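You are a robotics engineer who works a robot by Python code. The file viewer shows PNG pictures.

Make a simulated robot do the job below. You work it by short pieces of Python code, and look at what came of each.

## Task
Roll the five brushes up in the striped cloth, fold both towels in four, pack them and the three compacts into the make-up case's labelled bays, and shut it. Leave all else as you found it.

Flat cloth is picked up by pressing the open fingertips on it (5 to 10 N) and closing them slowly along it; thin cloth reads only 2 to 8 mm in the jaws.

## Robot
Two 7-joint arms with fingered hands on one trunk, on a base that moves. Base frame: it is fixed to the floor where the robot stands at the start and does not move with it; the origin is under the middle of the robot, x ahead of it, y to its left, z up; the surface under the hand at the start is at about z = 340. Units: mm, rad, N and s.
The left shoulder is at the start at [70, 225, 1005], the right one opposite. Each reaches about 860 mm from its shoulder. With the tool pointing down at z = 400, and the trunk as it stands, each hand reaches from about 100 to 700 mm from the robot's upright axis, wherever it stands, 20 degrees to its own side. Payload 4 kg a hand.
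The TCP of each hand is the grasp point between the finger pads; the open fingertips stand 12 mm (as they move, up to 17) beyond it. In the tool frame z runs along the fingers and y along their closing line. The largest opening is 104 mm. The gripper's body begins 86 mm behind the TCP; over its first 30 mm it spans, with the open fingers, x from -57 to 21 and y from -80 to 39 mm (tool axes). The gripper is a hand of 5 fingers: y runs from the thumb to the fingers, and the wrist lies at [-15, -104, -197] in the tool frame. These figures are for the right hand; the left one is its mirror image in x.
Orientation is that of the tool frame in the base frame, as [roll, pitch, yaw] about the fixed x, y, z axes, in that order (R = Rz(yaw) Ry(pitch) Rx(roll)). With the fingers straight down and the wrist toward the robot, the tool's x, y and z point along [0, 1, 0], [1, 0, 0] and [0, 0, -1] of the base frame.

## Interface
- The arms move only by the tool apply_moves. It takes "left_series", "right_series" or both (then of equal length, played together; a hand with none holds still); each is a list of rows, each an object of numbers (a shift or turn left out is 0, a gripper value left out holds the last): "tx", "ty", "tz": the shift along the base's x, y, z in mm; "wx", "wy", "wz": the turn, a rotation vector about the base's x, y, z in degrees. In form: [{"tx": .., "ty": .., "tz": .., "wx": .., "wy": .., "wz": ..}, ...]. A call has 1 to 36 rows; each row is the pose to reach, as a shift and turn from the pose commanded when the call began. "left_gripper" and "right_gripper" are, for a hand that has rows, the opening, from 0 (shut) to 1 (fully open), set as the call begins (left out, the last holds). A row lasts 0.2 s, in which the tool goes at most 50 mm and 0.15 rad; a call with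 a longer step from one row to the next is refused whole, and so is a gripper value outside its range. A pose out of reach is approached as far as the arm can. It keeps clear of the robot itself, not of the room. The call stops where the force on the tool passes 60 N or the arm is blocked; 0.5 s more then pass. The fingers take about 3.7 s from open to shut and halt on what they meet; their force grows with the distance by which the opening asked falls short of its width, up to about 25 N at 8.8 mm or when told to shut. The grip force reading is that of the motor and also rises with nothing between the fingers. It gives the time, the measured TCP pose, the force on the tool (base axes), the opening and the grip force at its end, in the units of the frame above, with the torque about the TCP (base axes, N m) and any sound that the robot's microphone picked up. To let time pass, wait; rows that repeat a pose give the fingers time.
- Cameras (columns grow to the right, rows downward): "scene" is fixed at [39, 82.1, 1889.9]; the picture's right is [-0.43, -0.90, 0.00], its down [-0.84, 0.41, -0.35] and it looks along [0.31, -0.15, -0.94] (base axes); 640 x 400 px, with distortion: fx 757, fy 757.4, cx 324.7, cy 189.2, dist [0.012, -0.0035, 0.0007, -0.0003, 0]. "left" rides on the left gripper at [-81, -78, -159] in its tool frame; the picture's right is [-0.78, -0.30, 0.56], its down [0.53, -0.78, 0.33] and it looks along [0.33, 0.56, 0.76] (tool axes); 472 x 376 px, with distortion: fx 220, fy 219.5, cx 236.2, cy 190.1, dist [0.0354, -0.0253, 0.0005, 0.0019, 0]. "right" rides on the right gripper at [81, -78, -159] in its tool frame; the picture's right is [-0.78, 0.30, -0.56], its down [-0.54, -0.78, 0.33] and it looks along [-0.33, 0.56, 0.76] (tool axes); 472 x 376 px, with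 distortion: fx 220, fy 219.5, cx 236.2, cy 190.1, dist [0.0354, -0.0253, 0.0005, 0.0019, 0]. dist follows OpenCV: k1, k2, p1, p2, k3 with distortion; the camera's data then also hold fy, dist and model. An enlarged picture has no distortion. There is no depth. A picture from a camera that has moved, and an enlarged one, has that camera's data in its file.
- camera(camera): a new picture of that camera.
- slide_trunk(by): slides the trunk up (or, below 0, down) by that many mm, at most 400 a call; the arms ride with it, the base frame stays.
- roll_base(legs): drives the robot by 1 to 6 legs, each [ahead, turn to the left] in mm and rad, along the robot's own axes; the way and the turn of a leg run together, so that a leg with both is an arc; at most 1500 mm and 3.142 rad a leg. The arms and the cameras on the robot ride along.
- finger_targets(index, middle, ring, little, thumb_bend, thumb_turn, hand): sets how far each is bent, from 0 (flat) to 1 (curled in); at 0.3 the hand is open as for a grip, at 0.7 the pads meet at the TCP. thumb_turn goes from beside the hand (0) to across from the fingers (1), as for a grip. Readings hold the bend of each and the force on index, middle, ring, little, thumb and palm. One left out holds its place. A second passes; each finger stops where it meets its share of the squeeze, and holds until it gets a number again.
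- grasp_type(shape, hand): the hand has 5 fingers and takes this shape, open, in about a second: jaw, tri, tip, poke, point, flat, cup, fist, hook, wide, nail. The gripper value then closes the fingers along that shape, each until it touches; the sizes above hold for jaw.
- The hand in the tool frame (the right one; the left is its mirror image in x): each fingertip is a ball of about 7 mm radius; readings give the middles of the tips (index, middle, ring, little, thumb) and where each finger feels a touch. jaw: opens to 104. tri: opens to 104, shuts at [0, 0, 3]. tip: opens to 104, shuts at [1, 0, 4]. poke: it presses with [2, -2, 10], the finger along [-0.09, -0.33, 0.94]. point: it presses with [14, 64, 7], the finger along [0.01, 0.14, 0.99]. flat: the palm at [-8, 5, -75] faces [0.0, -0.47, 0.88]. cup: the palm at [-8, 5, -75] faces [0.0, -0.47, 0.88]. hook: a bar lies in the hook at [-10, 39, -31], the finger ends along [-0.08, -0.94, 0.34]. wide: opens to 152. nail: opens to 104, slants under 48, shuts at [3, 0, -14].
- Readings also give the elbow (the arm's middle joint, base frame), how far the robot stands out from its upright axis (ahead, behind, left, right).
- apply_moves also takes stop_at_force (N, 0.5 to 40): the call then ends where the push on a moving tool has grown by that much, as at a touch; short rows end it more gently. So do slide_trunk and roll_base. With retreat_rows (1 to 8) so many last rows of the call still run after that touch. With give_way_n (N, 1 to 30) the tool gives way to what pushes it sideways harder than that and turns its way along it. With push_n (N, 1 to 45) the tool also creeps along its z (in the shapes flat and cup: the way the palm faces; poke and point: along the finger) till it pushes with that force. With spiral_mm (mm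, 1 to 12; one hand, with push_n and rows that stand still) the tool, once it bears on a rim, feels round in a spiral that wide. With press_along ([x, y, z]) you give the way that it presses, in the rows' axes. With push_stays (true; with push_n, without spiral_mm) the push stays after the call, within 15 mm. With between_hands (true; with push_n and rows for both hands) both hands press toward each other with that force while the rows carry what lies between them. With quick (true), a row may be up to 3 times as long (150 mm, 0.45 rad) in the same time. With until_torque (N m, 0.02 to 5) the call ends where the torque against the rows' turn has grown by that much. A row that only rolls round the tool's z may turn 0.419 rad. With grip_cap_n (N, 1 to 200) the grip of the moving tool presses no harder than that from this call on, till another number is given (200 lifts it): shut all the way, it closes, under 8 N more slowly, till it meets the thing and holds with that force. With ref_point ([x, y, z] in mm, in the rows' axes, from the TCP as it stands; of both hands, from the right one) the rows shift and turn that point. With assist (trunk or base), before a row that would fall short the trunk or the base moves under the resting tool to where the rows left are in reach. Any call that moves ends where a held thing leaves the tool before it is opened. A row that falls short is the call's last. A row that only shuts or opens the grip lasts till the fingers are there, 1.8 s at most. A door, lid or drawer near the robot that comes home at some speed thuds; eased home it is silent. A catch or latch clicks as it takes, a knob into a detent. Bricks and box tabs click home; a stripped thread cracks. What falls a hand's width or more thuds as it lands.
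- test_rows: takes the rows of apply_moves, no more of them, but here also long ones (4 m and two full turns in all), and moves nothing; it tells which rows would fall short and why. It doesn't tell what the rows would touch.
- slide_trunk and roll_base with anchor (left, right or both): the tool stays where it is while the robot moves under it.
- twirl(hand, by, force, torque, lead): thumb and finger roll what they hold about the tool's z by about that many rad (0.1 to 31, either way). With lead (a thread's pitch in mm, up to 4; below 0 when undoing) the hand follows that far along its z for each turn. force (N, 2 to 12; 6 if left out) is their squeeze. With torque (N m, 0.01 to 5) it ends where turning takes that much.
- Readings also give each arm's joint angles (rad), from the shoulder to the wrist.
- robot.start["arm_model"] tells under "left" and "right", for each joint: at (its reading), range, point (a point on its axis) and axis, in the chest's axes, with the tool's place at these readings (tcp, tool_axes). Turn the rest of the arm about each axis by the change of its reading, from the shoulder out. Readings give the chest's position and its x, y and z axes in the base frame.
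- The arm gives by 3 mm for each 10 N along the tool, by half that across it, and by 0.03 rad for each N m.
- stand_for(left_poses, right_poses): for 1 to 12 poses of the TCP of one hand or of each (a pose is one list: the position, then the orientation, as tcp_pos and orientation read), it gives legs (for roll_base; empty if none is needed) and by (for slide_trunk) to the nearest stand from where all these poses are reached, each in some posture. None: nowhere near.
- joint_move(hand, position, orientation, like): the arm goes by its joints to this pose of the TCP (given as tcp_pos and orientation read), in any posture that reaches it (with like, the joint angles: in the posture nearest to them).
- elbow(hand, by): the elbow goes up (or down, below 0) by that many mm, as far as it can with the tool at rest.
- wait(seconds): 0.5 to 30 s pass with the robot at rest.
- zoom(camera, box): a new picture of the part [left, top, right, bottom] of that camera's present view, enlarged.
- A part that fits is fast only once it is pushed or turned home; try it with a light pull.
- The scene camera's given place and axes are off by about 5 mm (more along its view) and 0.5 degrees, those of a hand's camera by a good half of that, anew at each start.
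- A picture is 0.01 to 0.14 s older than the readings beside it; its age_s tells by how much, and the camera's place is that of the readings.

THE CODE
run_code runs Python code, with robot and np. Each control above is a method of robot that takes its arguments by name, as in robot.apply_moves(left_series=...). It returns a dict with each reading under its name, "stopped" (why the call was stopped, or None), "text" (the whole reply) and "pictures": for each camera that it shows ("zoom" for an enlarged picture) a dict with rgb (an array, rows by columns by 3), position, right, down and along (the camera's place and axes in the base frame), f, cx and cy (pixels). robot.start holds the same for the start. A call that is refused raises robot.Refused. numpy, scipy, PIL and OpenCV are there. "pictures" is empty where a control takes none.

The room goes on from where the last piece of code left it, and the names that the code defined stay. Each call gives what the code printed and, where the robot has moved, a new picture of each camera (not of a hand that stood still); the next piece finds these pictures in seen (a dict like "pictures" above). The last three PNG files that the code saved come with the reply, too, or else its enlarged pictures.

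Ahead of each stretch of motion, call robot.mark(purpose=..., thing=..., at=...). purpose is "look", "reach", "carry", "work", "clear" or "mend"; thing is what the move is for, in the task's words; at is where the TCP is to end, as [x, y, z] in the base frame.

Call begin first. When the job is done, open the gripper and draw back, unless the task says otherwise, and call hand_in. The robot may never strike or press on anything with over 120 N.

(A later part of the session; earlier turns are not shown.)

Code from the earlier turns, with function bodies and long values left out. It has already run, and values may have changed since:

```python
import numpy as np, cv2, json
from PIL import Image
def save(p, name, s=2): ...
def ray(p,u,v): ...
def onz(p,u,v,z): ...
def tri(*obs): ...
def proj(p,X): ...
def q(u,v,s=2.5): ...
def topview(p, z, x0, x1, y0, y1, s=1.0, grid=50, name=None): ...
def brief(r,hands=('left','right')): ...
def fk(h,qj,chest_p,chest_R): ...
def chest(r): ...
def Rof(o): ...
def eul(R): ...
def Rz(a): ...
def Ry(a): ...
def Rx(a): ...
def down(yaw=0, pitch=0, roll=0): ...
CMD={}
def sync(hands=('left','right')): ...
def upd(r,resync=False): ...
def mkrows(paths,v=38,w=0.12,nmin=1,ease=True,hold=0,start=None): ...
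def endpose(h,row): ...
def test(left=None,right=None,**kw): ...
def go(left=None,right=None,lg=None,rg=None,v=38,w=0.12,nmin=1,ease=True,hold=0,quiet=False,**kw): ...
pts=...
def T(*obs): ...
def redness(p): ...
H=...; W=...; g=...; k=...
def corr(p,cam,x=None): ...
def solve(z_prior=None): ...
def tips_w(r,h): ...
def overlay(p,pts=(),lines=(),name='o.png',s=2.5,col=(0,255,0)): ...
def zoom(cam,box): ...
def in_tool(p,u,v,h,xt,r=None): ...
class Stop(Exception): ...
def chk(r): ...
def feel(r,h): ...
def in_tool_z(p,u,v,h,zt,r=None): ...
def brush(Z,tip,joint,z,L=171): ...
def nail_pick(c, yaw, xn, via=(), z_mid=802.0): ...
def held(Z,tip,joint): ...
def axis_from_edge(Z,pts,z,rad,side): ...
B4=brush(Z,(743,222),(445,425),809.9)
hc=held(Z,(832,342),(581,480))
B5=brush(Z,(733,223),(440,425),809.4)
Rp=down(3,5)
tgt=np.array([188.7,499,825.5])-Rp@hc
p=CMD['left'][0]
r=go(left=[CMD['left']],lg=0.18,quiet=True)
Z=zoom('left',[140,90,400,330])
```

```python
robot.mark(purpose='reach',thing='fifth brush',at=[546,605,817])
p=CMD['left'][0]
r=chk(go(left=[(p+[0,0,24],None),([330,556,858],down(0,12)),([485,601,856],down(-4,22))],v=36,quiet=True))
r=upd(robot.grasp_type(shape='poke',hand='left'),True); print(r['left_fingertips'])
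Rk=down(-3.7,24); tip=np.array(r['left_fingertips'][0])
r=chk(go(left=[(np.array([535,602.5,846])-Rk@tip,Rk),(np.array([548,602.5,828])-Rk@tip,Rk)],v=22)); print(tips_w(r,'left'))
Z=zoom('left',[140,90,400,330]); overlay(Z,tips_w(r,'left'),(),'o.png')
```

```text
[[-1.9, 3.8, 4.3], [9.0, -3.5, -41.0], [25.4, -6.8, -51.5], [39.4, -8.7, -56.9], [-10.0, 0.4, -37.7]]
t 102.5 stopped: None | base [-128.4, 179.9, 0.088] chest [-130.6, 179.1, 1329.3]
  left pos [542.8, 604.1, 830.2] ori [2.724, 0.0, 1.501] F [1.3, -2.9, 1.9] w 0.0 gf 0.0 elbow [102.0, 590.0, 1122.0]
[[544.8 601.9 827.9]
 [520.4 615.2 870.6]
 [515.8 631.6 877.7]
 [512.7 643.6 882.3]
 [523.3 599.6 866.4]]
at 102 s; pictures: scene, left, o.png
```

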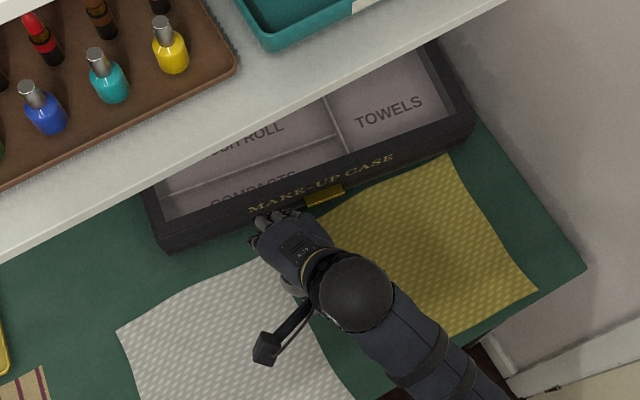

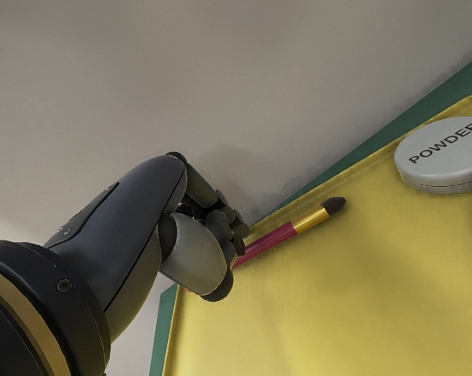

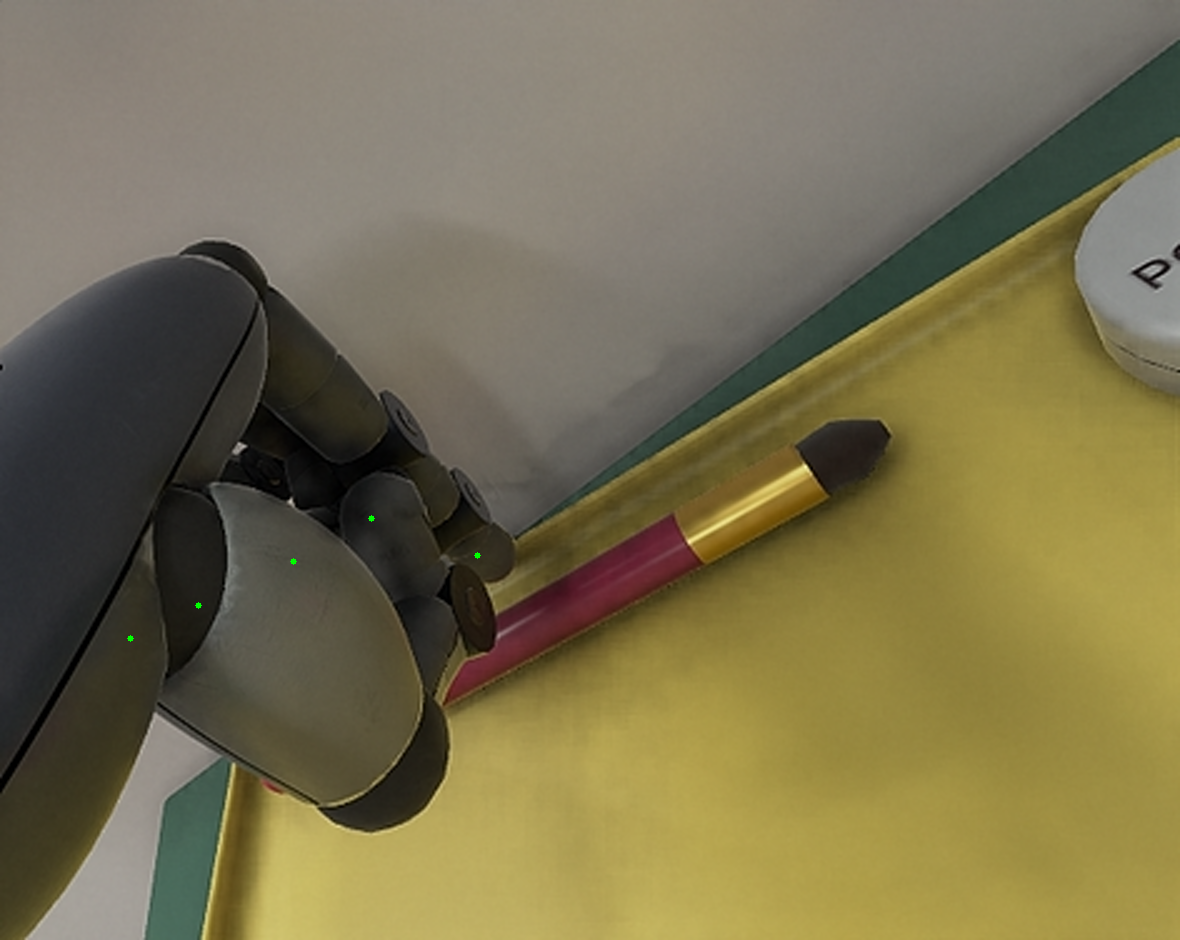

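```python
B5=brush(Z,(885,430),(500,648),809.4); print('rim',onz(Z,*q(530,530),811.5))
tip=np.array(r['left_fingertips'][0]);print(tip)
x0=B5[0][0]+13
P=lambda x,y,z:(np.array([x,y,z])-Rk@tip,Rk)
r=go(left=[P(x0+.5,602.5,820),P(x0,602.5,813.5)],v=4,quiet=True); feel(r,'left'); print(r['stopped'],tips_w(r,'left')[0])
if not r['stopped'] and max(r['left_finger forces'])<6:
    r=chk(go(left=[P(x0-10,603.2,812.8),P(x0-44,605.5,812.8),P(x0-47,605.5,822),P(x0-58,606,845)],v=9,quiet=True)); feel(r,'left')
    r=upd(robot.grasp_type(shape='nail',hand='left'),True); brief(r,['left'])
Z=zoom('left',[140,90,400,330]); overlay(Z,tips_w(r,'left'),(),'o.png')
```

```text
centre [534.3 601.5 809.4] yaw -3.3
rim [561.2 595.2 811.5]
[-2.1  1.   3. ]
  forces [0.0, 0.1, 0.0, 0.1, 0.0, 0.0] touch None w 0.0 gf 0.1
None [547.6 602.6 813.6]
  forces [0.0, 0.0, 0.0, 0.0, 0.0, 0.1] touch None w 0.0 gf 0.1
t 107.4 stopped: None | base [-128.4, 179.9, 0.088] chest [-130.6, 179.2, 1329.3]
  left pos [487.3, 608.6, 847.4] ori [2.724, 0.0, 1.503] F [1.4, -2.3, 0.2] w 97.9 gf 0.1 elbow [47.0, 652.0, 1145.0]
at 107 s; pictures: scene, left, o.png
```

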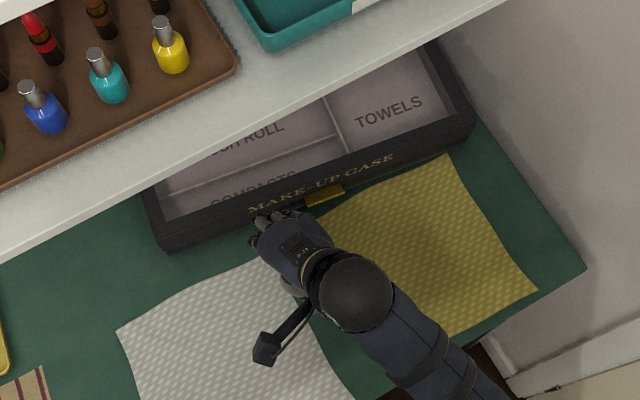

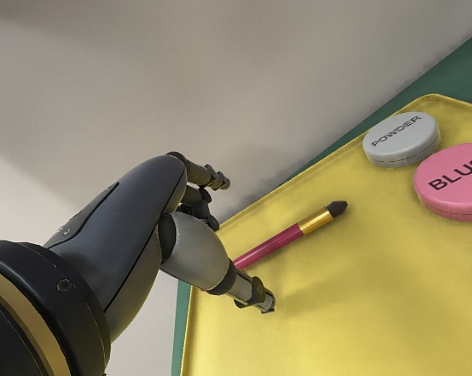

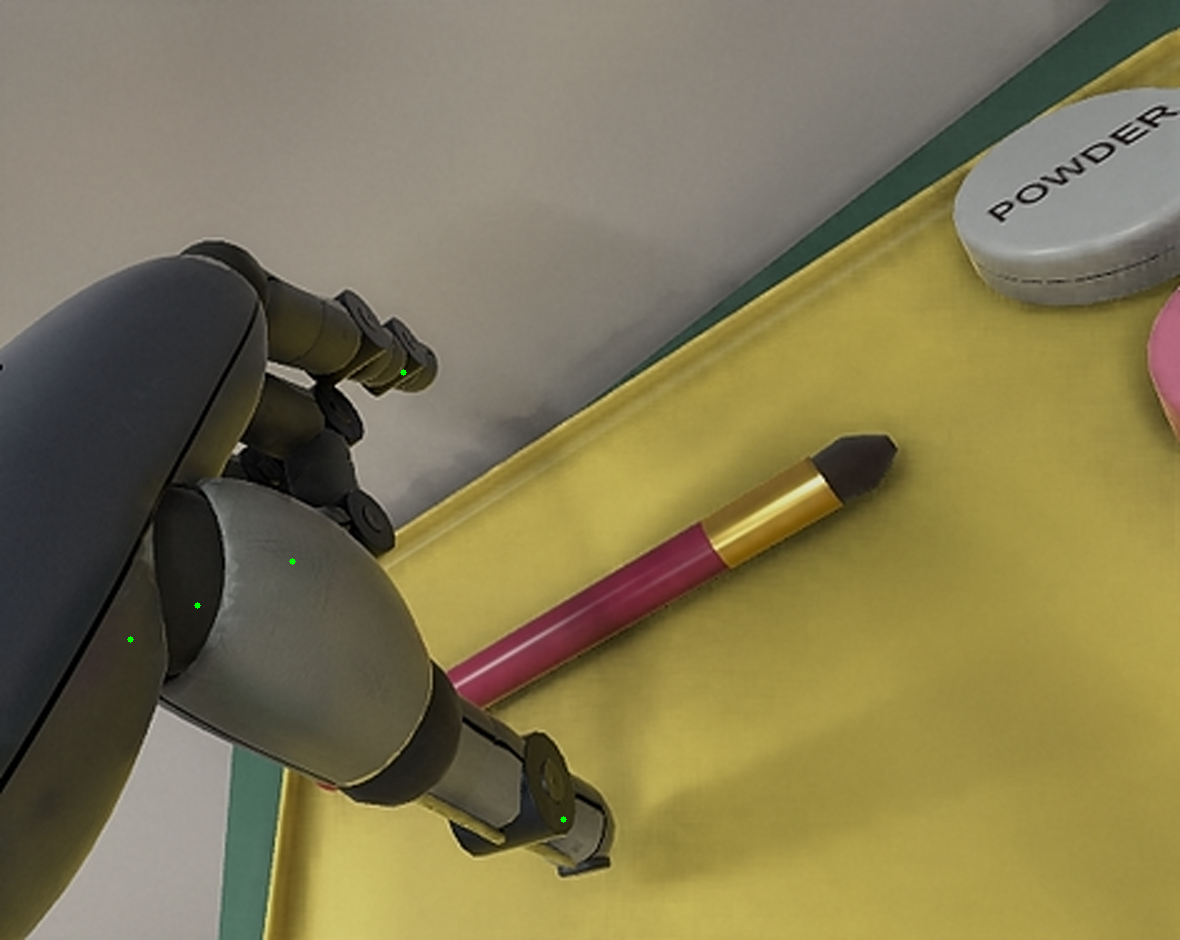

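```python
B5=brush(Z,(892,445),(470,688),809.4)
c,yw=B5
r=chk(go(left=[([c[0]+1,c[1]+3,826],down(yw,4))],lg=0.19,nmin=12,hold=1,quiet=True)); print(r['left_width']); sync(['left'])
r=nail_pick(c+[1,0,0],yw,600)
Z=zoom('left',[140,90,400,330]); overlay(Z,tips_w(r,'left'),(),'o.png')
```

```text
centre [488.9 605.3 809.4] yaw -2.2
18.9
  forces [1.1, 0.0, 0.0, 0.0, 1.2, 0.0] touch [[-7.4, 13.0, -5.8], None, None, None, [-1.8, -17.4, -7.4]] w 19.1 gf 0.0
[490.7, 608.3, 797.6] [[507.3 604.5 811.1]
 [472.4 606.4 812.7]]
  forces [3.4, 0.1, 0.0, 0.1, 4.0, 0.1] touch [[-4.5, 6.3, -13.0], None, None, None, [-3.0, -7.1, -13.2]] w 9.9 gf 4.7
[490.4, 608.3, 797.6] [[500.4 603.3 812.3]
 [476.9 606.  813.2]]
  forces [4.4, 0.0, 0.0, 0.1, 4.5, 0.0] touch [[-0.9, 3.8, -8.8], None, None, None, [-1.1, -7.2, -9.8]] w 5.7 gf 4.9
None
at 115 s; pictures: scene, left, o.png
```

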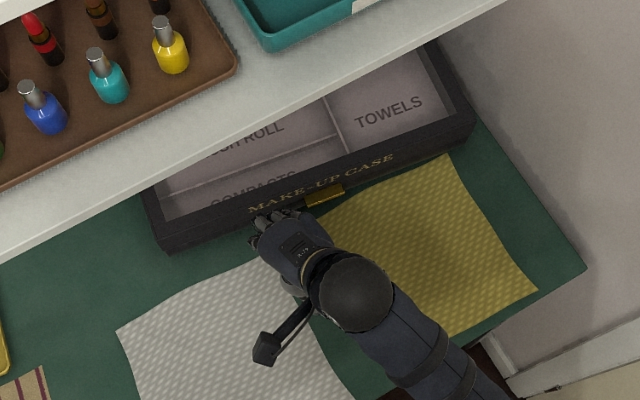

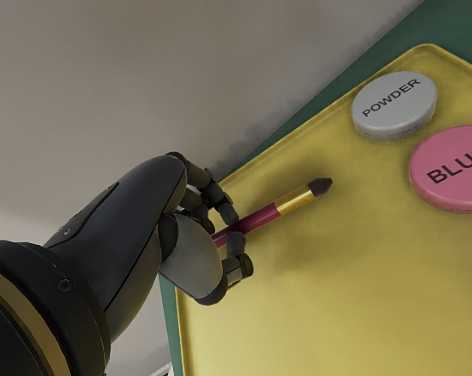

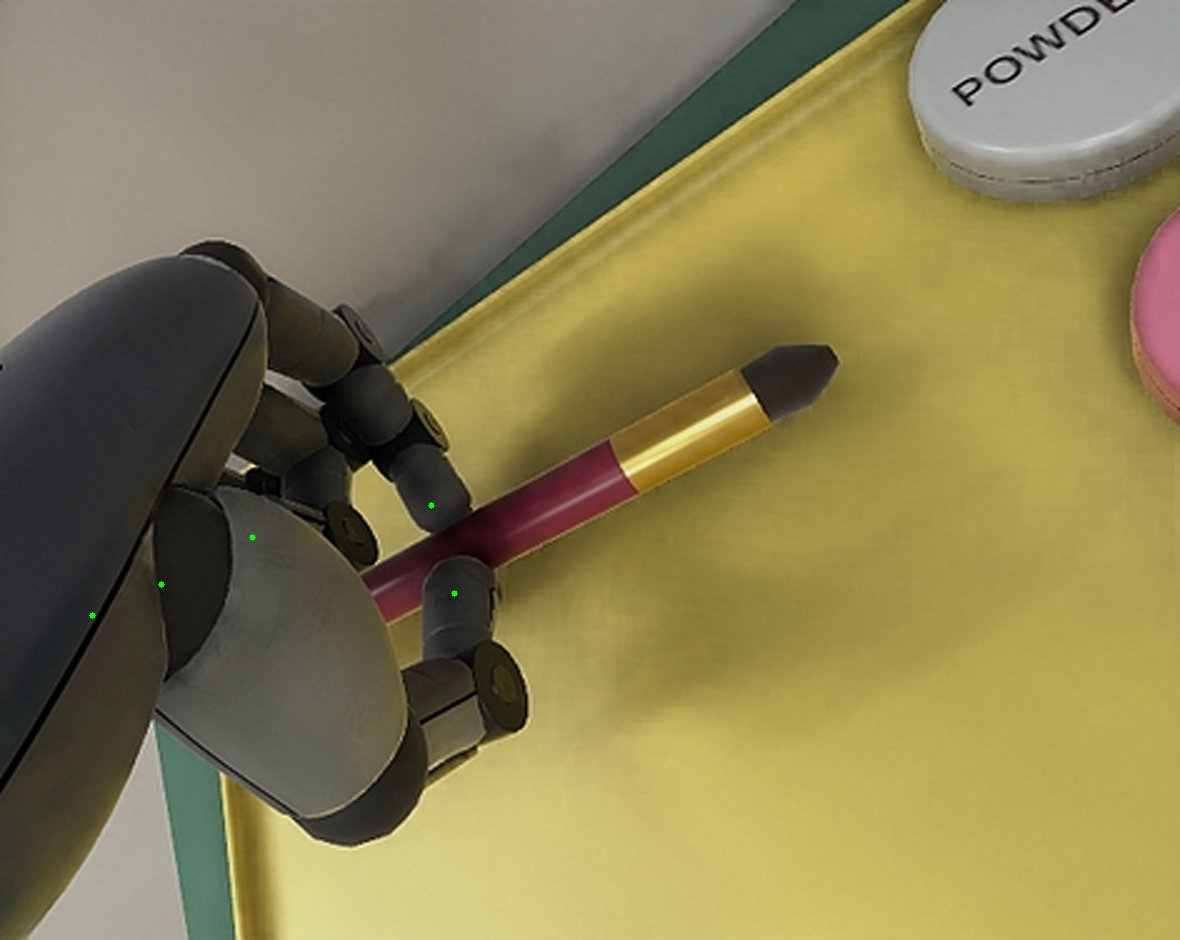

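```python
a=in_tool_z(Z,*q(832,357),'left',-9);b=in_tool_z(Z,*q(400,597),'left',-9);ax=(b-a)/np.linalg.norm(b-a);hc=a+ax*85.5;sk=np.degrees(np.arctan2(ax[1],ax[0]));print(hc,sk)
robot.mark(purpose='carry',thing='fifth brush onto the others',at=[175,502,816])
Rp=down(4,15)
tgt=np.array([171,499,824.5])-Rp@hc
r=go(left=[([440,600,832],down(-1,3)),([230,518,838],down(3,12)),(tgt+[0,0,10],Rp),(tgt,Rp)],v=24,quiet=True); feel(r,'left'); print(r['stopped'],r['left_tcp_pos'],tgt)
Z=zoom('left',[140,90,400,330]); save(Z,'o.png',2.5)
```

```text
[-2.4 -4.7 -9. ] 2.0838288120127078
  forces [4.8, 0.1, 0.1, 0.0, 4.4, 0.0] touch [[-1.4, 3.5, -8.9], None, None, None, [-2.4, -7.9, -10.6]] w 5.7 gf 4.9
None [177.1, 501.8, 817.1] [177.7 501.9 817. ]
at 119 s; pictures: scene, left, o.png
```

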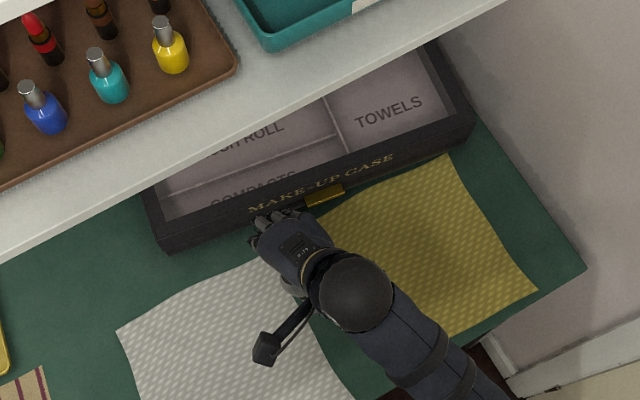

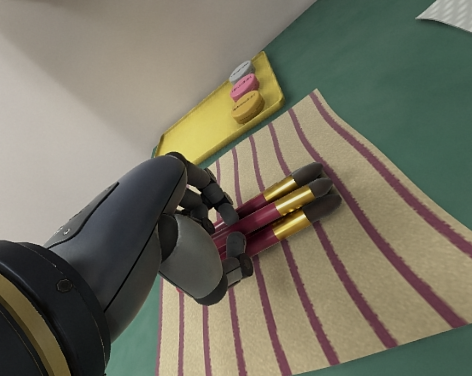

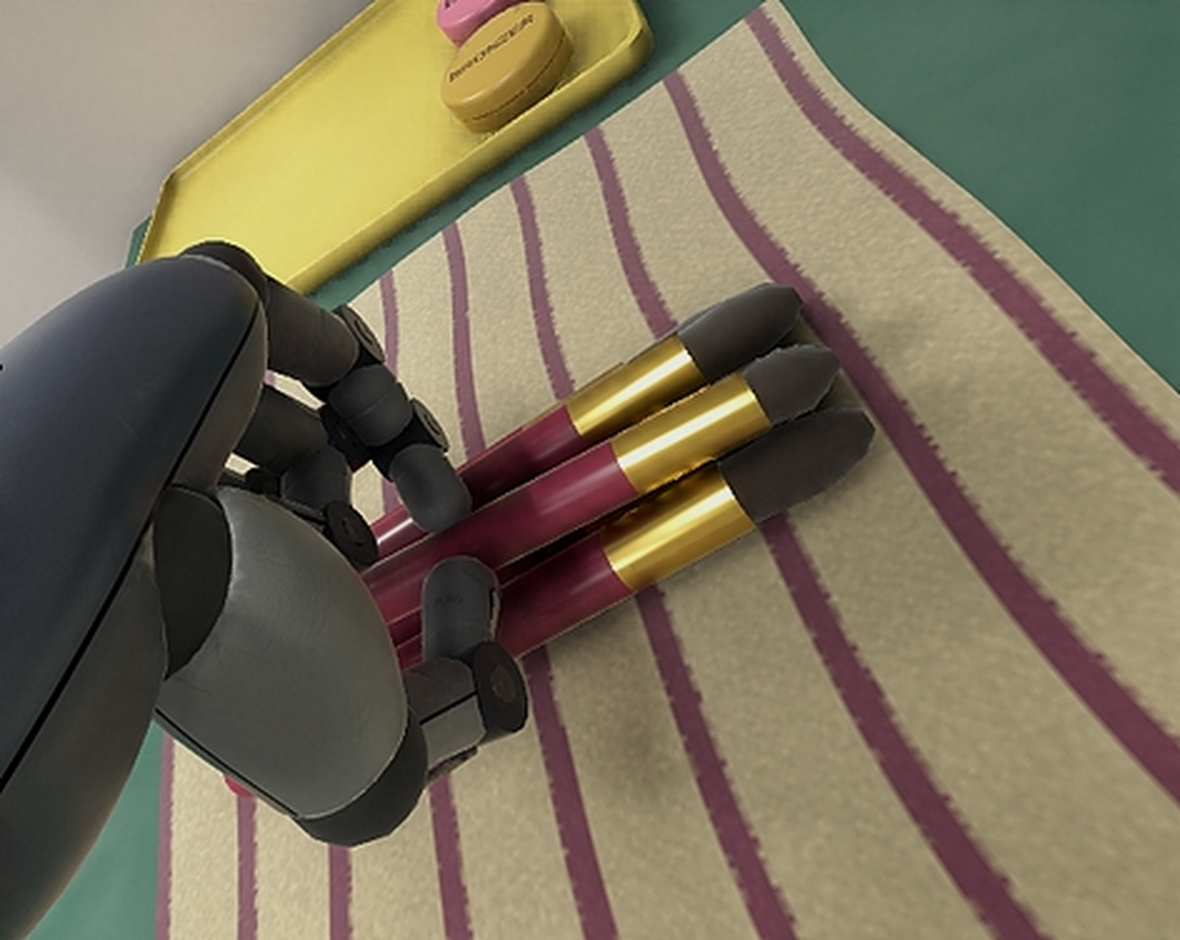

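```python
p=CMD['left'][0]
robot.mark(purpose='clear',thing='fifth brush',at=(p+[-20,30,60]).tolist())
r=go(left=[CMD['left']],lg=0.16,quiet=True); feel(r,'left'); print(r['stopped'])
Z=zoom('left',[140,90,400,330]); save(Z,'o.png',2.5)
```

```text
forces [0.1, 0.0, 0.0, 0.0, 0.0, 0.1] touch None w 17.2 gf 0.2
None
at 120 s; pictures: scene, left, o.png
```

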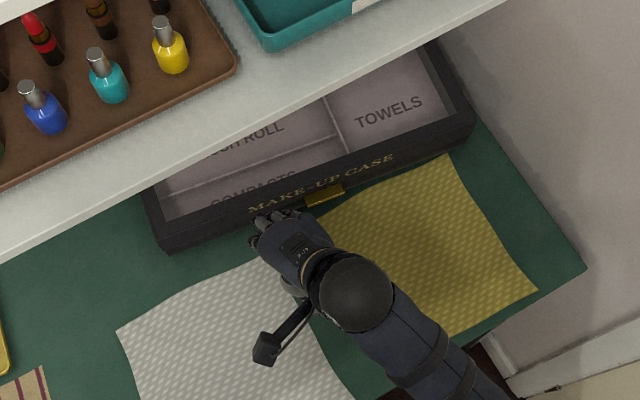

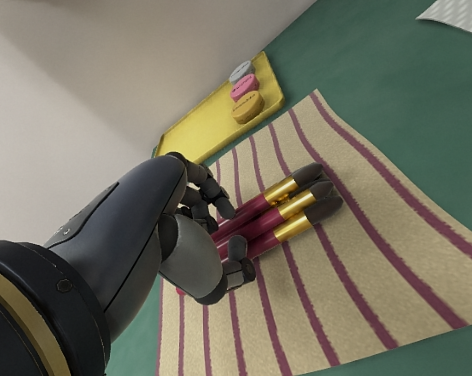

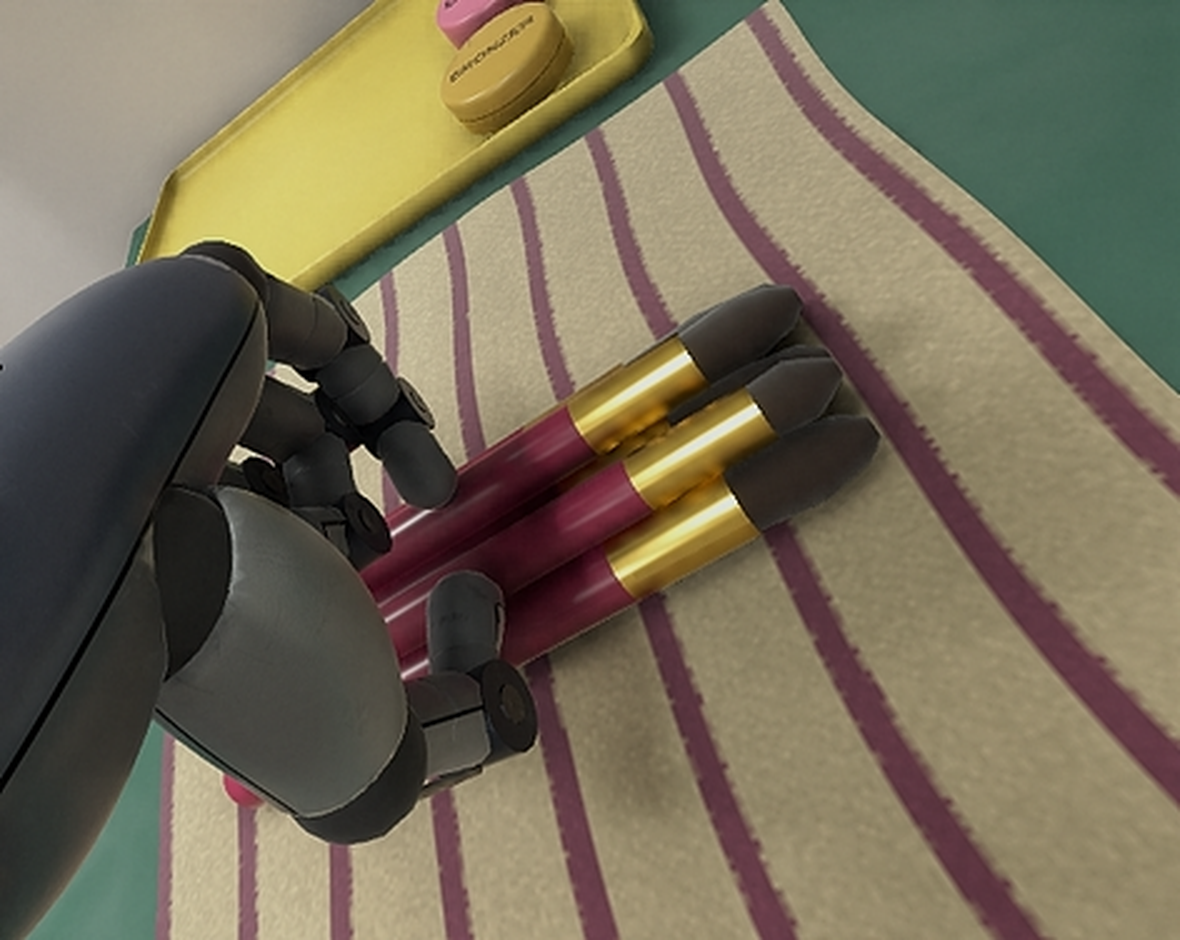

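```python
import matplotlib
matplotlib.use('Agg')
import matplotlib.pyplot as plt
Z=zoom('left',[305,80,472,260])
def edge_pts(Z,z=801.5):
    im=Z['rgb'].astype(float); g=im[...,0]-im[...,1]*0.85
    from skimage import measure
    return g
im=Z['rgb'].astype(float); g=cv2.GaussianBlur(im[...,0],(0,0),0.8)
pts=[]
H,W=g.shape
for v in range(25,H-5):
    row=g[v]; d=np.diff(row); 
    green=(im[v,:,1]-im[v,:,0])>12
    idx=np.where(green)[0]
    if len(idx)==0: continue
    ng=np.where(~green)[0]
    u0=ng.max()
    if u0>W-6 or u0<5: continue
    w=-d[u0-4:u0+4].clip(max=0); u=(np.arange(u0-4,u0+4)+.5)@w/w.sum()
    pts.append(onz(Z,u,v,801.5))
pts=np.array(pts);pts=pts[(pts[:,1]<385)&(pts[:,1]>360)]
fig,ax=plt.subplots(2,1,figsize=(12,7));ax[0].plot(pts[:,0],pts[:,1],'.',ms=2);k=6
ax[1].plot(pts[k:-k,0],(pts[2*k:,1]-pts[:-2*k,1])/(pts[2*k:,0]-pts[:-2*k,0]),'.',ms=3);ax[1].grid();fig.savefig('t1.png')
```

```text
Traceback (most recent call last):
  File "code54", line 2, in <module>
    import matplotlib
ModuleNotFoundError: No module named 'matplotlib'
at 120 s; pictures: none, as the robot has not moved
```

```python
Z=zoom('left',[305,80,472,260])
im=Z['rgb'].astype(float); g=cv2.GaussianBlur(im[...,0],(0,0),0.8)
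pts=[];H,W=g.shape
for v in range(25,H-5):
    d=np.diff(g[v]); green=(im[v,:,1]-im[v,:,0])>12; ng=np.where(~green)[0]
    if len(ng)==0: continue
    u0=ng.max()
    if u0>W-6 or u0<5: continue
    w=-d[u0-4:u0+4].clip(max=0); u=(np.arange(u0-4,u0+4)+.5)@w/max(w.sum(),1e-6)
    pts.append(onz(Z,u,v,801.5))
pts=np.array(pts);pts=pts[(pts[:,1]<385)&(pts[:,1]>360)]
k=5;sl=(pts[2*k:,1]-pts[:-2*k,1])/(pts[2*k:,0]-pts[:-2*k,0])
cv=np.full((600,1200,3),255,np.uint8)
for x in range(100,341,10): cv2.line(cv,(int((x-100)*5),0),(int((x-100)*5),600),(225,225,225)); cv2.putText(cv,str(x),(int((x-100)*5),590),0,.4,(0,0,0))
for p in pts: cv2.circle(cv,(int((p[0]-100)*5),int(150-(p[1]-374)*20)),1,(0,0,255),-1)
for p,s_ in zip(pts[k:-k],sl): cv2.circle(cv,(int((p[0]-100)*5),int(430-s_*800)),2,(255,0,0),-1)
Image.fromarray(cv).save('t1.png')
```

```text
at 120 s; pictures: t1.png
```

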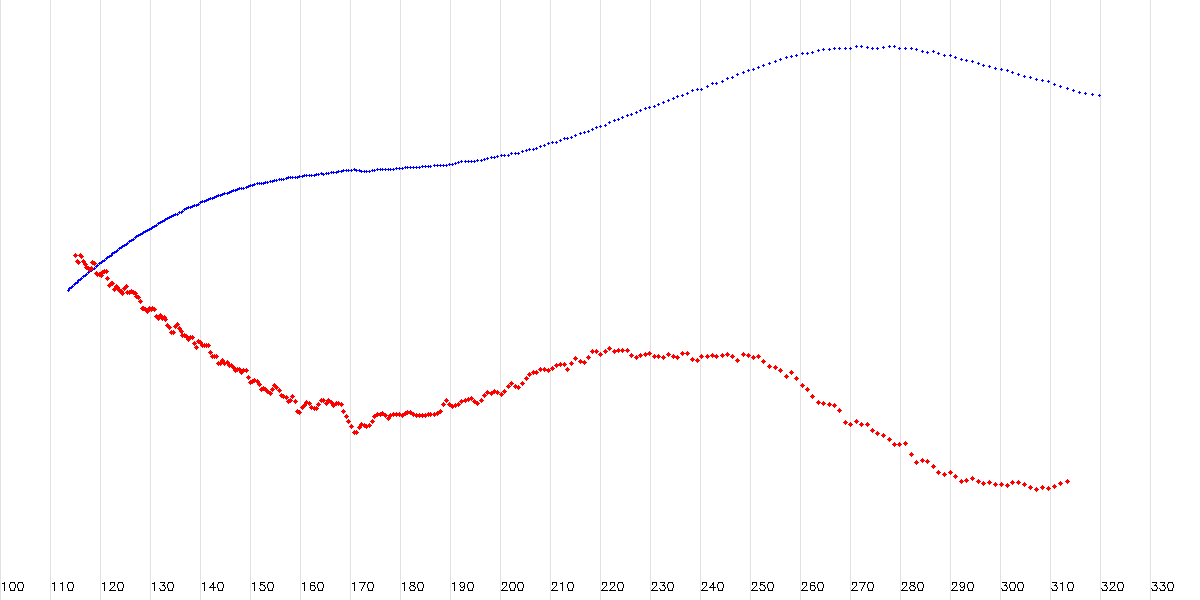

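```python
p=CMD['left'][0]
r=chk(go(left=[(p+[0,0,25],None),(p+[45,0,70],down(-10,8))],v=30,quiet=True))
robot.mark(purpose='reach',thing="striped cloth's near edge",at=[95,582,850])
r=upd(robot.roll_base(legs=[[0,0.42]]),True); brief(r)
r=upd(robot.grasp_type(shape='jaw',hand='left'),True)
YL,YR=3.3-12,3.3+12
pl=[([85,595,870],down(YL+5)),([93.5,580,845],down(YL))]
pr=[([170,330,900],down(YR+10)),([103,394,845],down(YR))]
t=test(left=pl,right=pr)
```

```text
t 123.5 stopped: None | base [-129.6, 179.5, 0.505] chest [-130.0, 178.7, 1329.5]
  left pos [64.4, 616.3, 887.0] ori [3.004, 0.002, 1.81] F [0.8, -1.1, 0.8] w 16.7 gf 0.0 elbow [-261.0, 725.0, 1275.0]
  right pos [298.5, 195.4, 950.1] ori [3.14, 0.0, 2.239] F [0.9, -0.3, 1.1] w 103.6 gf 0.0 elbow [36.0, -89.0, 1016.0]
10 rows: every row is in reach
left fingertips at the last pose, as now bent (base frame): [[149.0, 566.0, 842.0], [151.0, 582.0, 841.0], [151.0, 599.0, 844.0], [151.0, 617.0, 861.0], [36.0, 588.0, 843.0]]
right fingertips at the last pose, as now bent (base frame): [[157.0, 415.0, 842.0], [163.0, 399.0, 841.0], [167.0, 383.0, 845.0], [169.0, 368.0, 864.0], [46.0, 379.0, 843.0]]
at 124 s; pictures: scene, right, left
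```

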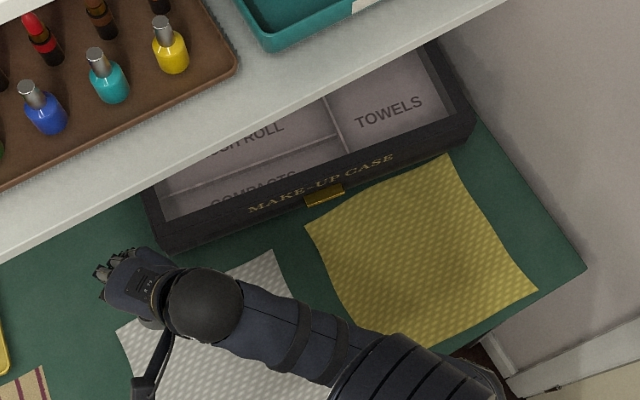

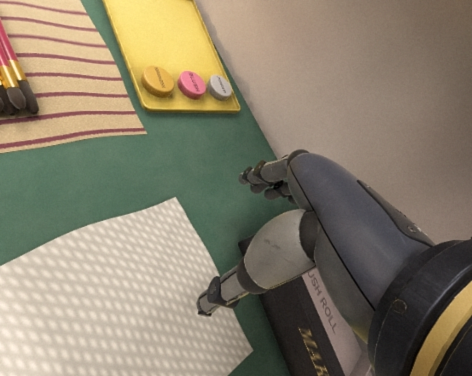

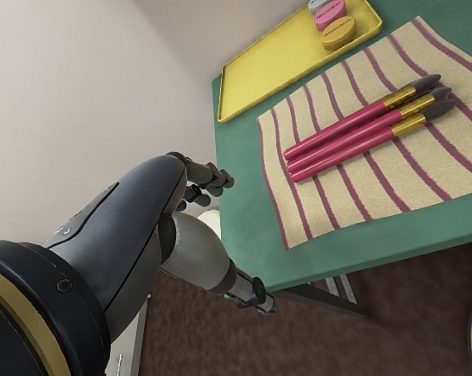

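```python
Zc=corr(robot.zoom(camera='right',box=[110,40,270,140])['pictures']['zoom'],'right'); ZcompR=Zc
r=chk(go(left=pl,right=pr,lg=0.23,rg=0.23,nmin=15)); print(r['left_joint angles'],r['right_joint angles'])
def cam(c): return corr(robot.camera(camera=c)['pictures'][c],c)
Lp,Rp_=cam('left'),cam('right')
a=topview(Lp,801.5,20,360,320,680,2); b=topview(Rp_,801.5,20,360,320,680,2)
Image.fromarray(np.hstack([a,b])).save('t1.png'); print(tips_w(r,'left'),tips_w(r,'right'))
```

```text
t 127.9 stopped: None | base [-129.6, 179.5, 0.505] chest [-130.8, 179.5, 1329.0]
  left pos [93.0, 580.2, 845.2] ori [3.14, -0.002, 1.421] F [2.8, -1.2, 1.2] w 24.9 gf 0.0 elbow [-195.0, 733.0, 1258.0]
  right pos [102.8, 394.2, 845.1] ori [3.142, -0.004, 1.84] F [-0.6, -2.0, 2.3] w 24.2 gf 0.1 elbow [15.0, 43.0, 1000.0]
[1.173, 1.129, -2.14, 1.967, 0.03, -0.387, 1.25] [-0.051, -0.054, -1.108, 1.744, -0.695, -1.583, 1.26]
[[109.9 571.2 841.5]
 [113.5 588.6 841.3]
 [116.8 604.3 845. ]
 [120.9 619.8 856.9]
 [ 73.6 584.1 842.4]] [[119.  404.9 841.2]
 [123.8 388.8 841.3]
 [128.1 374.2 845.1]
 [134.8 359.7 856.9]
 [ 82.7 389.2 842.3]]
at 128 s; pictures: scene, right, left, t1.png
```

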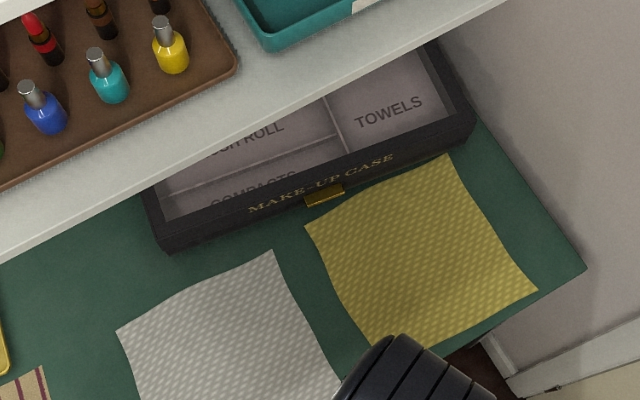

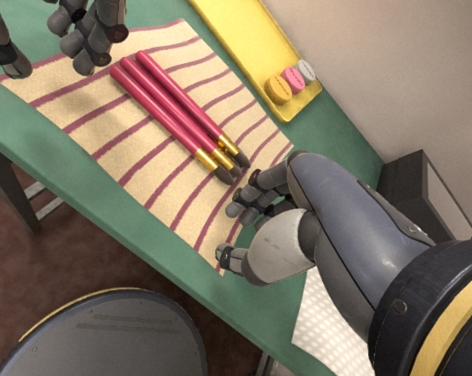

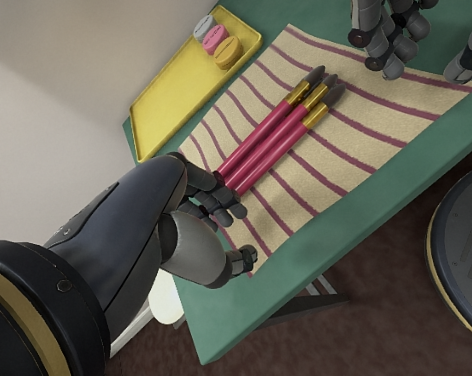

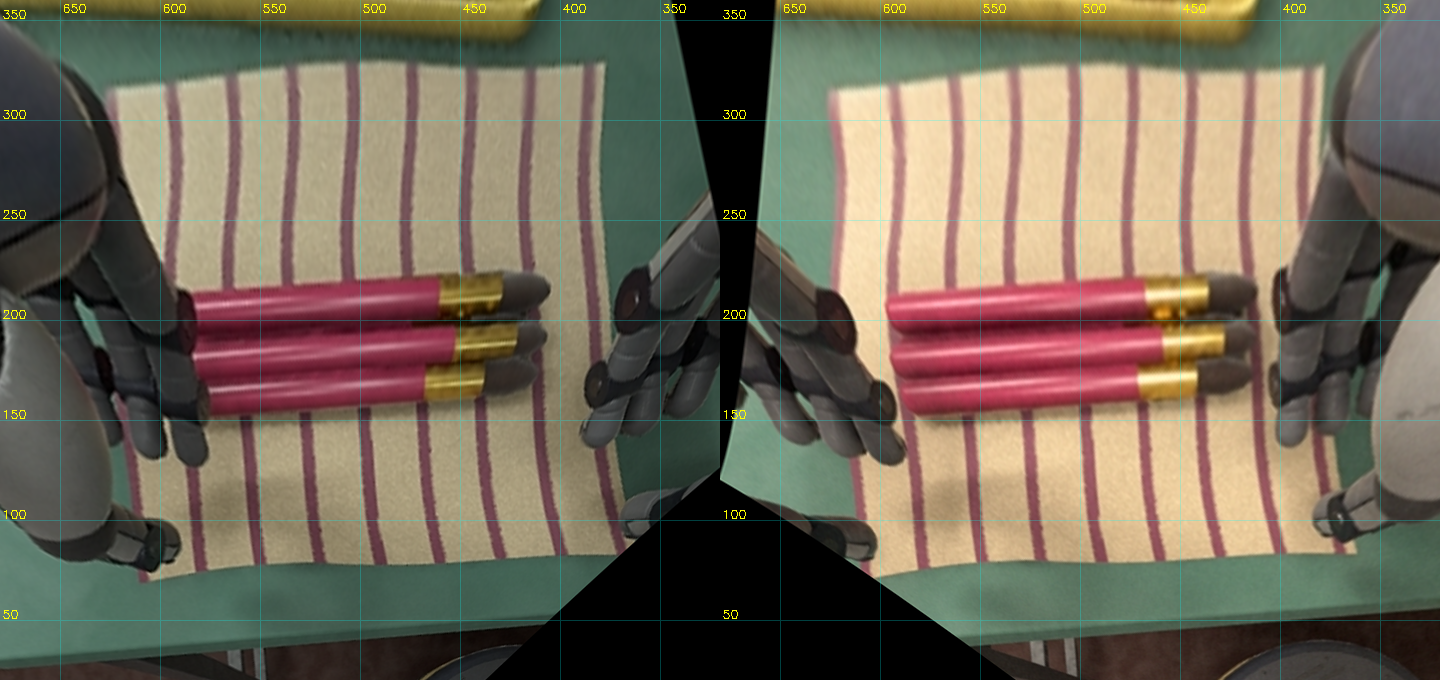

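```python
robot.mark(purpose='work',thing="striped cloth: pinch the near edge",at=[91.5,580,813])
r=chk(go(left=[([91.5,580,822],None),([91.5,580,814],None)],right=[([101,394,822],None),([101,394,814],None)],v=10,quiet=True)); feel(r,'left');feel(r,'right')
r=go(left=[CMD['left']],right=[CMD['right']],hold=4,push_n=7); feel(r,'left');feel(r,'right')
r=go(left=[CMD['left']],right=[CMD['right']],lg=0,rg=0,hold=7,push_n=7,grip_cap_n=7.5); feel(r,'left');feel(r,'right')
def two(name='o.png',bl=[150,120,370,320],br=[100,120,320,320]):
    a=zoom('left',bl);b=zoom('right',br)
    save(np.hstack([a['rgb'],b['rgb']]),name,1.7);return a,b
two();
```

```text
forces [0.0, 0.0, 0.0, 0.1, 0.0, 0.0] touch None w 24.9 gf 0.0
  forces [0.0, 0.0, 0.0, 0.1, 0.0, 0.0] touch None w 24.2 gf 0.0
t 130.7 stopped: None | base [-129.6, 179.5, 0.505] chest [-131.2, 178.5, 1329.7]
  left pos [91.4, 579.6, 811.7] ori [3.141, -0.002, 1.421] F [0.2, -1.7, 7.0] w 25.7 gf 0.0 elbow [-189.0, 726.0, 1234.0]
  right pos [100.9, 394.0, 811.9] ori [3.14, -0.007, 1.841] F [0.2, -1.4, 7.1] w 24.9 gf 0.1 elbow [31.0, 41.0, 1000.0]
  forces [0.1, 0.1, 0.0, 0.0, 3.6, 0.0] touch [None, None, None, None, [-2.8, -23.0, 12.6]] w 25.7 gf 0.0
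  forces [0.0, 0.1, 0.1, 0.0, 1.9, 0.1] touch [None, None, None, None, [3.3, -22.3, 11.5]] w 24.9 gf 0.1
t 134.1 stopped: None | base [-129.6, 179.5, 0.505] chest [-130.9, 178.4, 1329.7]
  left pos [94.4, 579.7, 811.4] ori [3.133, -0.005, 1.419] F [4.8, -1.1, 7.4] w 0.0 gf 7.6 elbow [-189.0, 726.0, 1232.0]
  right pos [100.4, 394.3, 811.5] ori [3.142, -0.004, 1.841] F [-0.5, 0.2, 6.8] w 0.0 gf 7.4 elbow [30.0, 42.0, 1000.0]
  forces [0.0, 0.1, 0.0, 0.0, 0.1, 0.1] touch None w 0.0 gf 7.6
  forces [0.0, 0.0, 0.0, 0.0, 0.0, 0.0] touch None w 0.0 gf 7.4
at 134 s; pictures: scene, right, left, o.png
```

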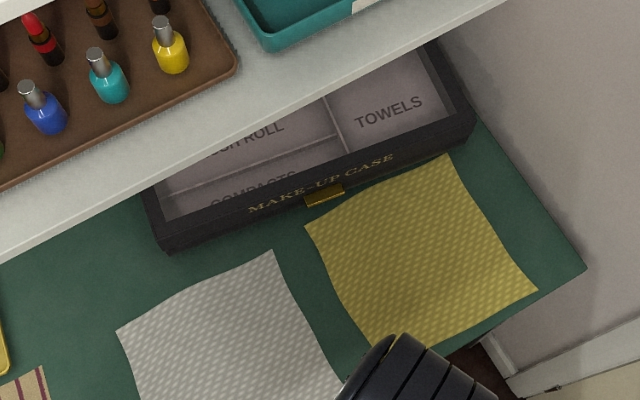

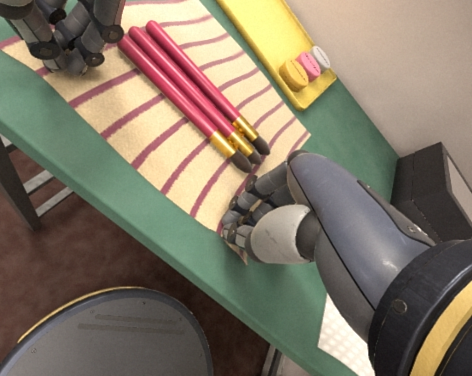

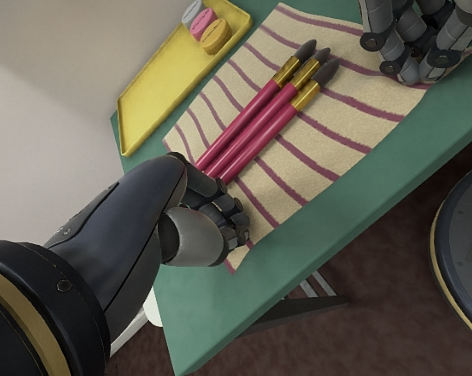

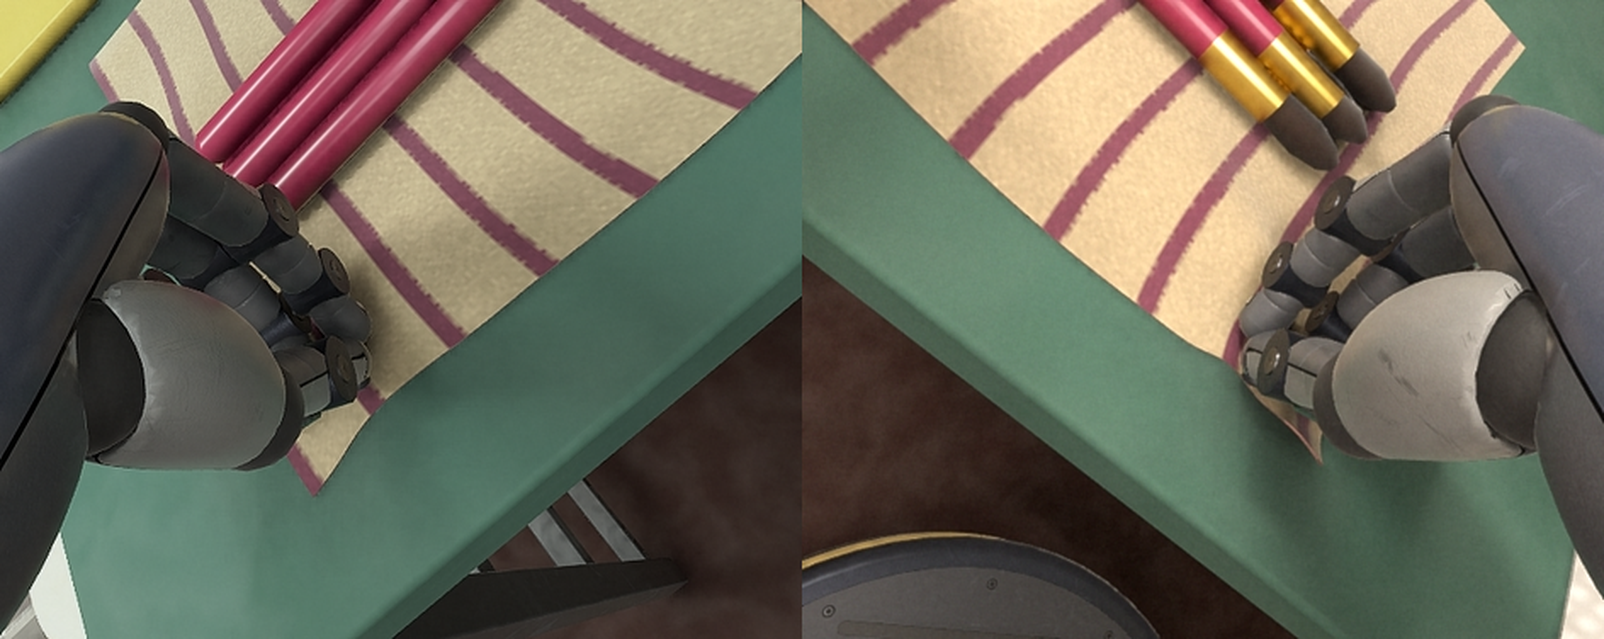

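```python
r=go(left=[(CMD['left'][0]+[0,0,18],None)],right=[(CMD['right'][0]+[0,0,18],None)],v=7); feel(r,'left');feel(r,'right'); sync()
two();
```

```text
t 135.5 stopped: None | base [-129.6, 179.5, 0.505] chest [-130.4, 179.3, 1329.6]
  left pos [91.1, 579.8, 826.5] ori [3.14, -0.002, 1.421] F [1.9, -1.0, -0.5] w 0.0 gf 3.1 elbow [-194.0, 729.0, 1244.0]
  right pos [101.3, 394.3, 827.2] ori [3.142, -0.002, 1.84] F [1.0, -0.5, 0.0] w 0.0 gf 2.8 elbow [38.0, 44.0, 1000.0]
  forces [0.0, 0.0, 0.1, 0.1, 0.1, 0.0] touch None w 0.0 gf 3.1
  forces [0.0, 0.0, 0.1, 0.0, 0.0, 0.0] touch None w 0.0 gf 2.8
at 136 s; pictures: scene, right, left, o.png
```

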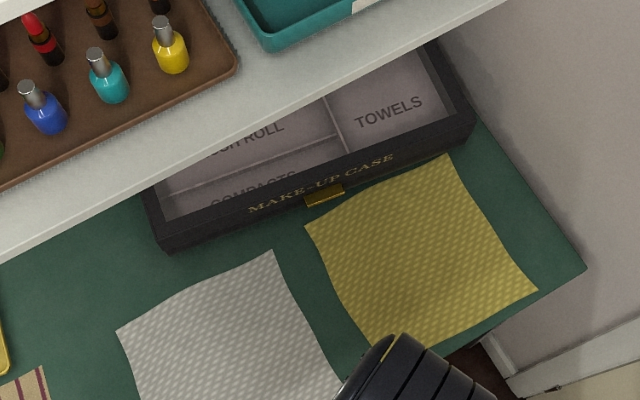

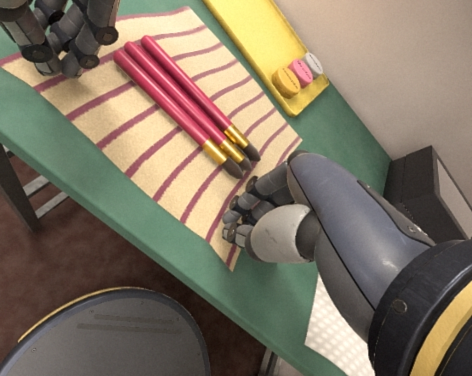

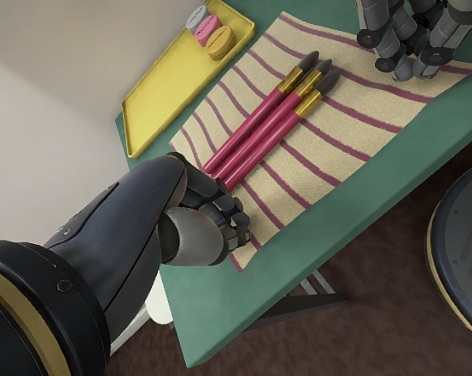

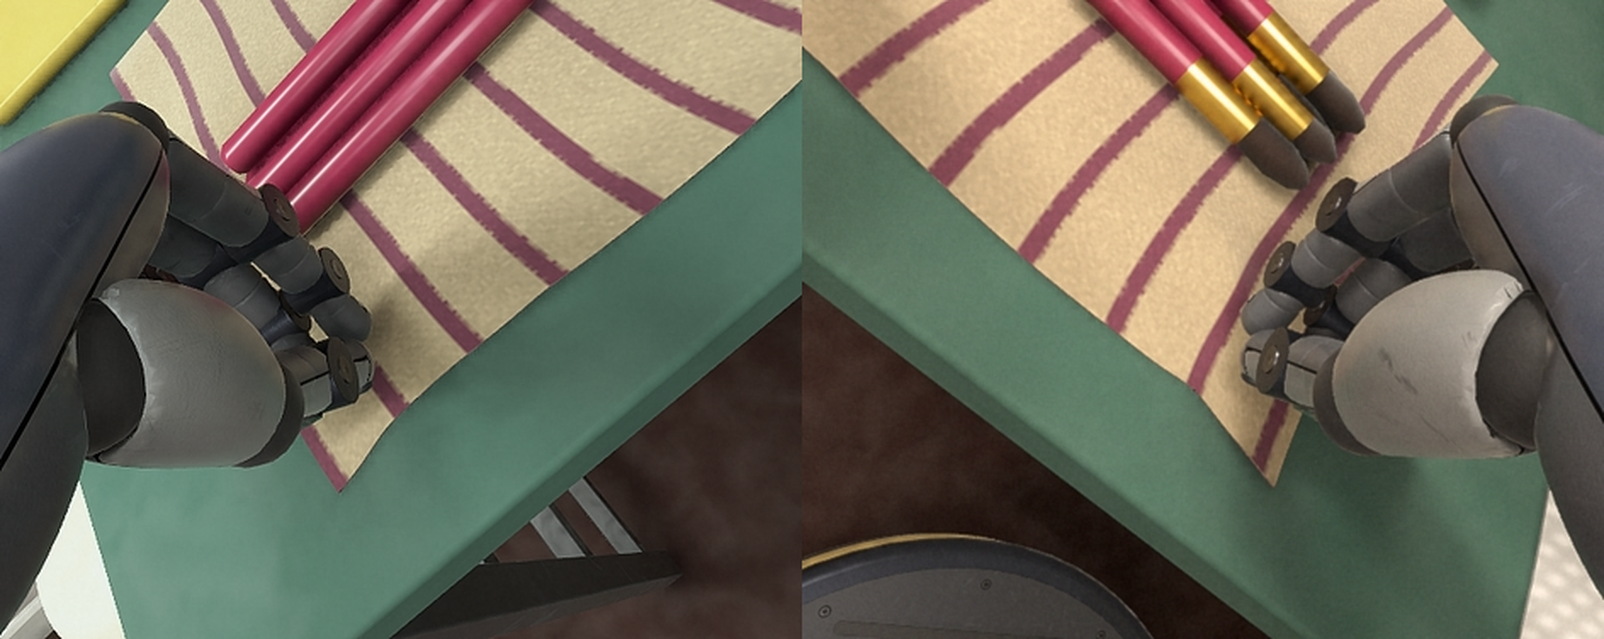

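```python
def tops(z=801,box=(20,360,320,680),s=2,cams=('left','right'),name='t1.png'):
    ps=[cam(c) for c in cams]
    Image.fromarray(np.hstack([topview(p,z,*box,s) for p in ps])).save(name);return ps
tops();
print(r['left_fingertips'],r['right_fingertips'])
```

```text
[[-6.0, 9.6, 3.6], [11.7, 3.1, 4.7], [27.6, 4.3, 0.0], [42.1, 5.3, -12.4], [-0.6, -1.0, 1.6]] [[5.6, 9.7, 4.1], [-11.4, 2.3, 2.6], [-27.2, 3.2, 0.8], [-41.9, 5.7, -13.4], [1.4, -0.3, 2.9]]
at 136 s; pictures: t1.png
```

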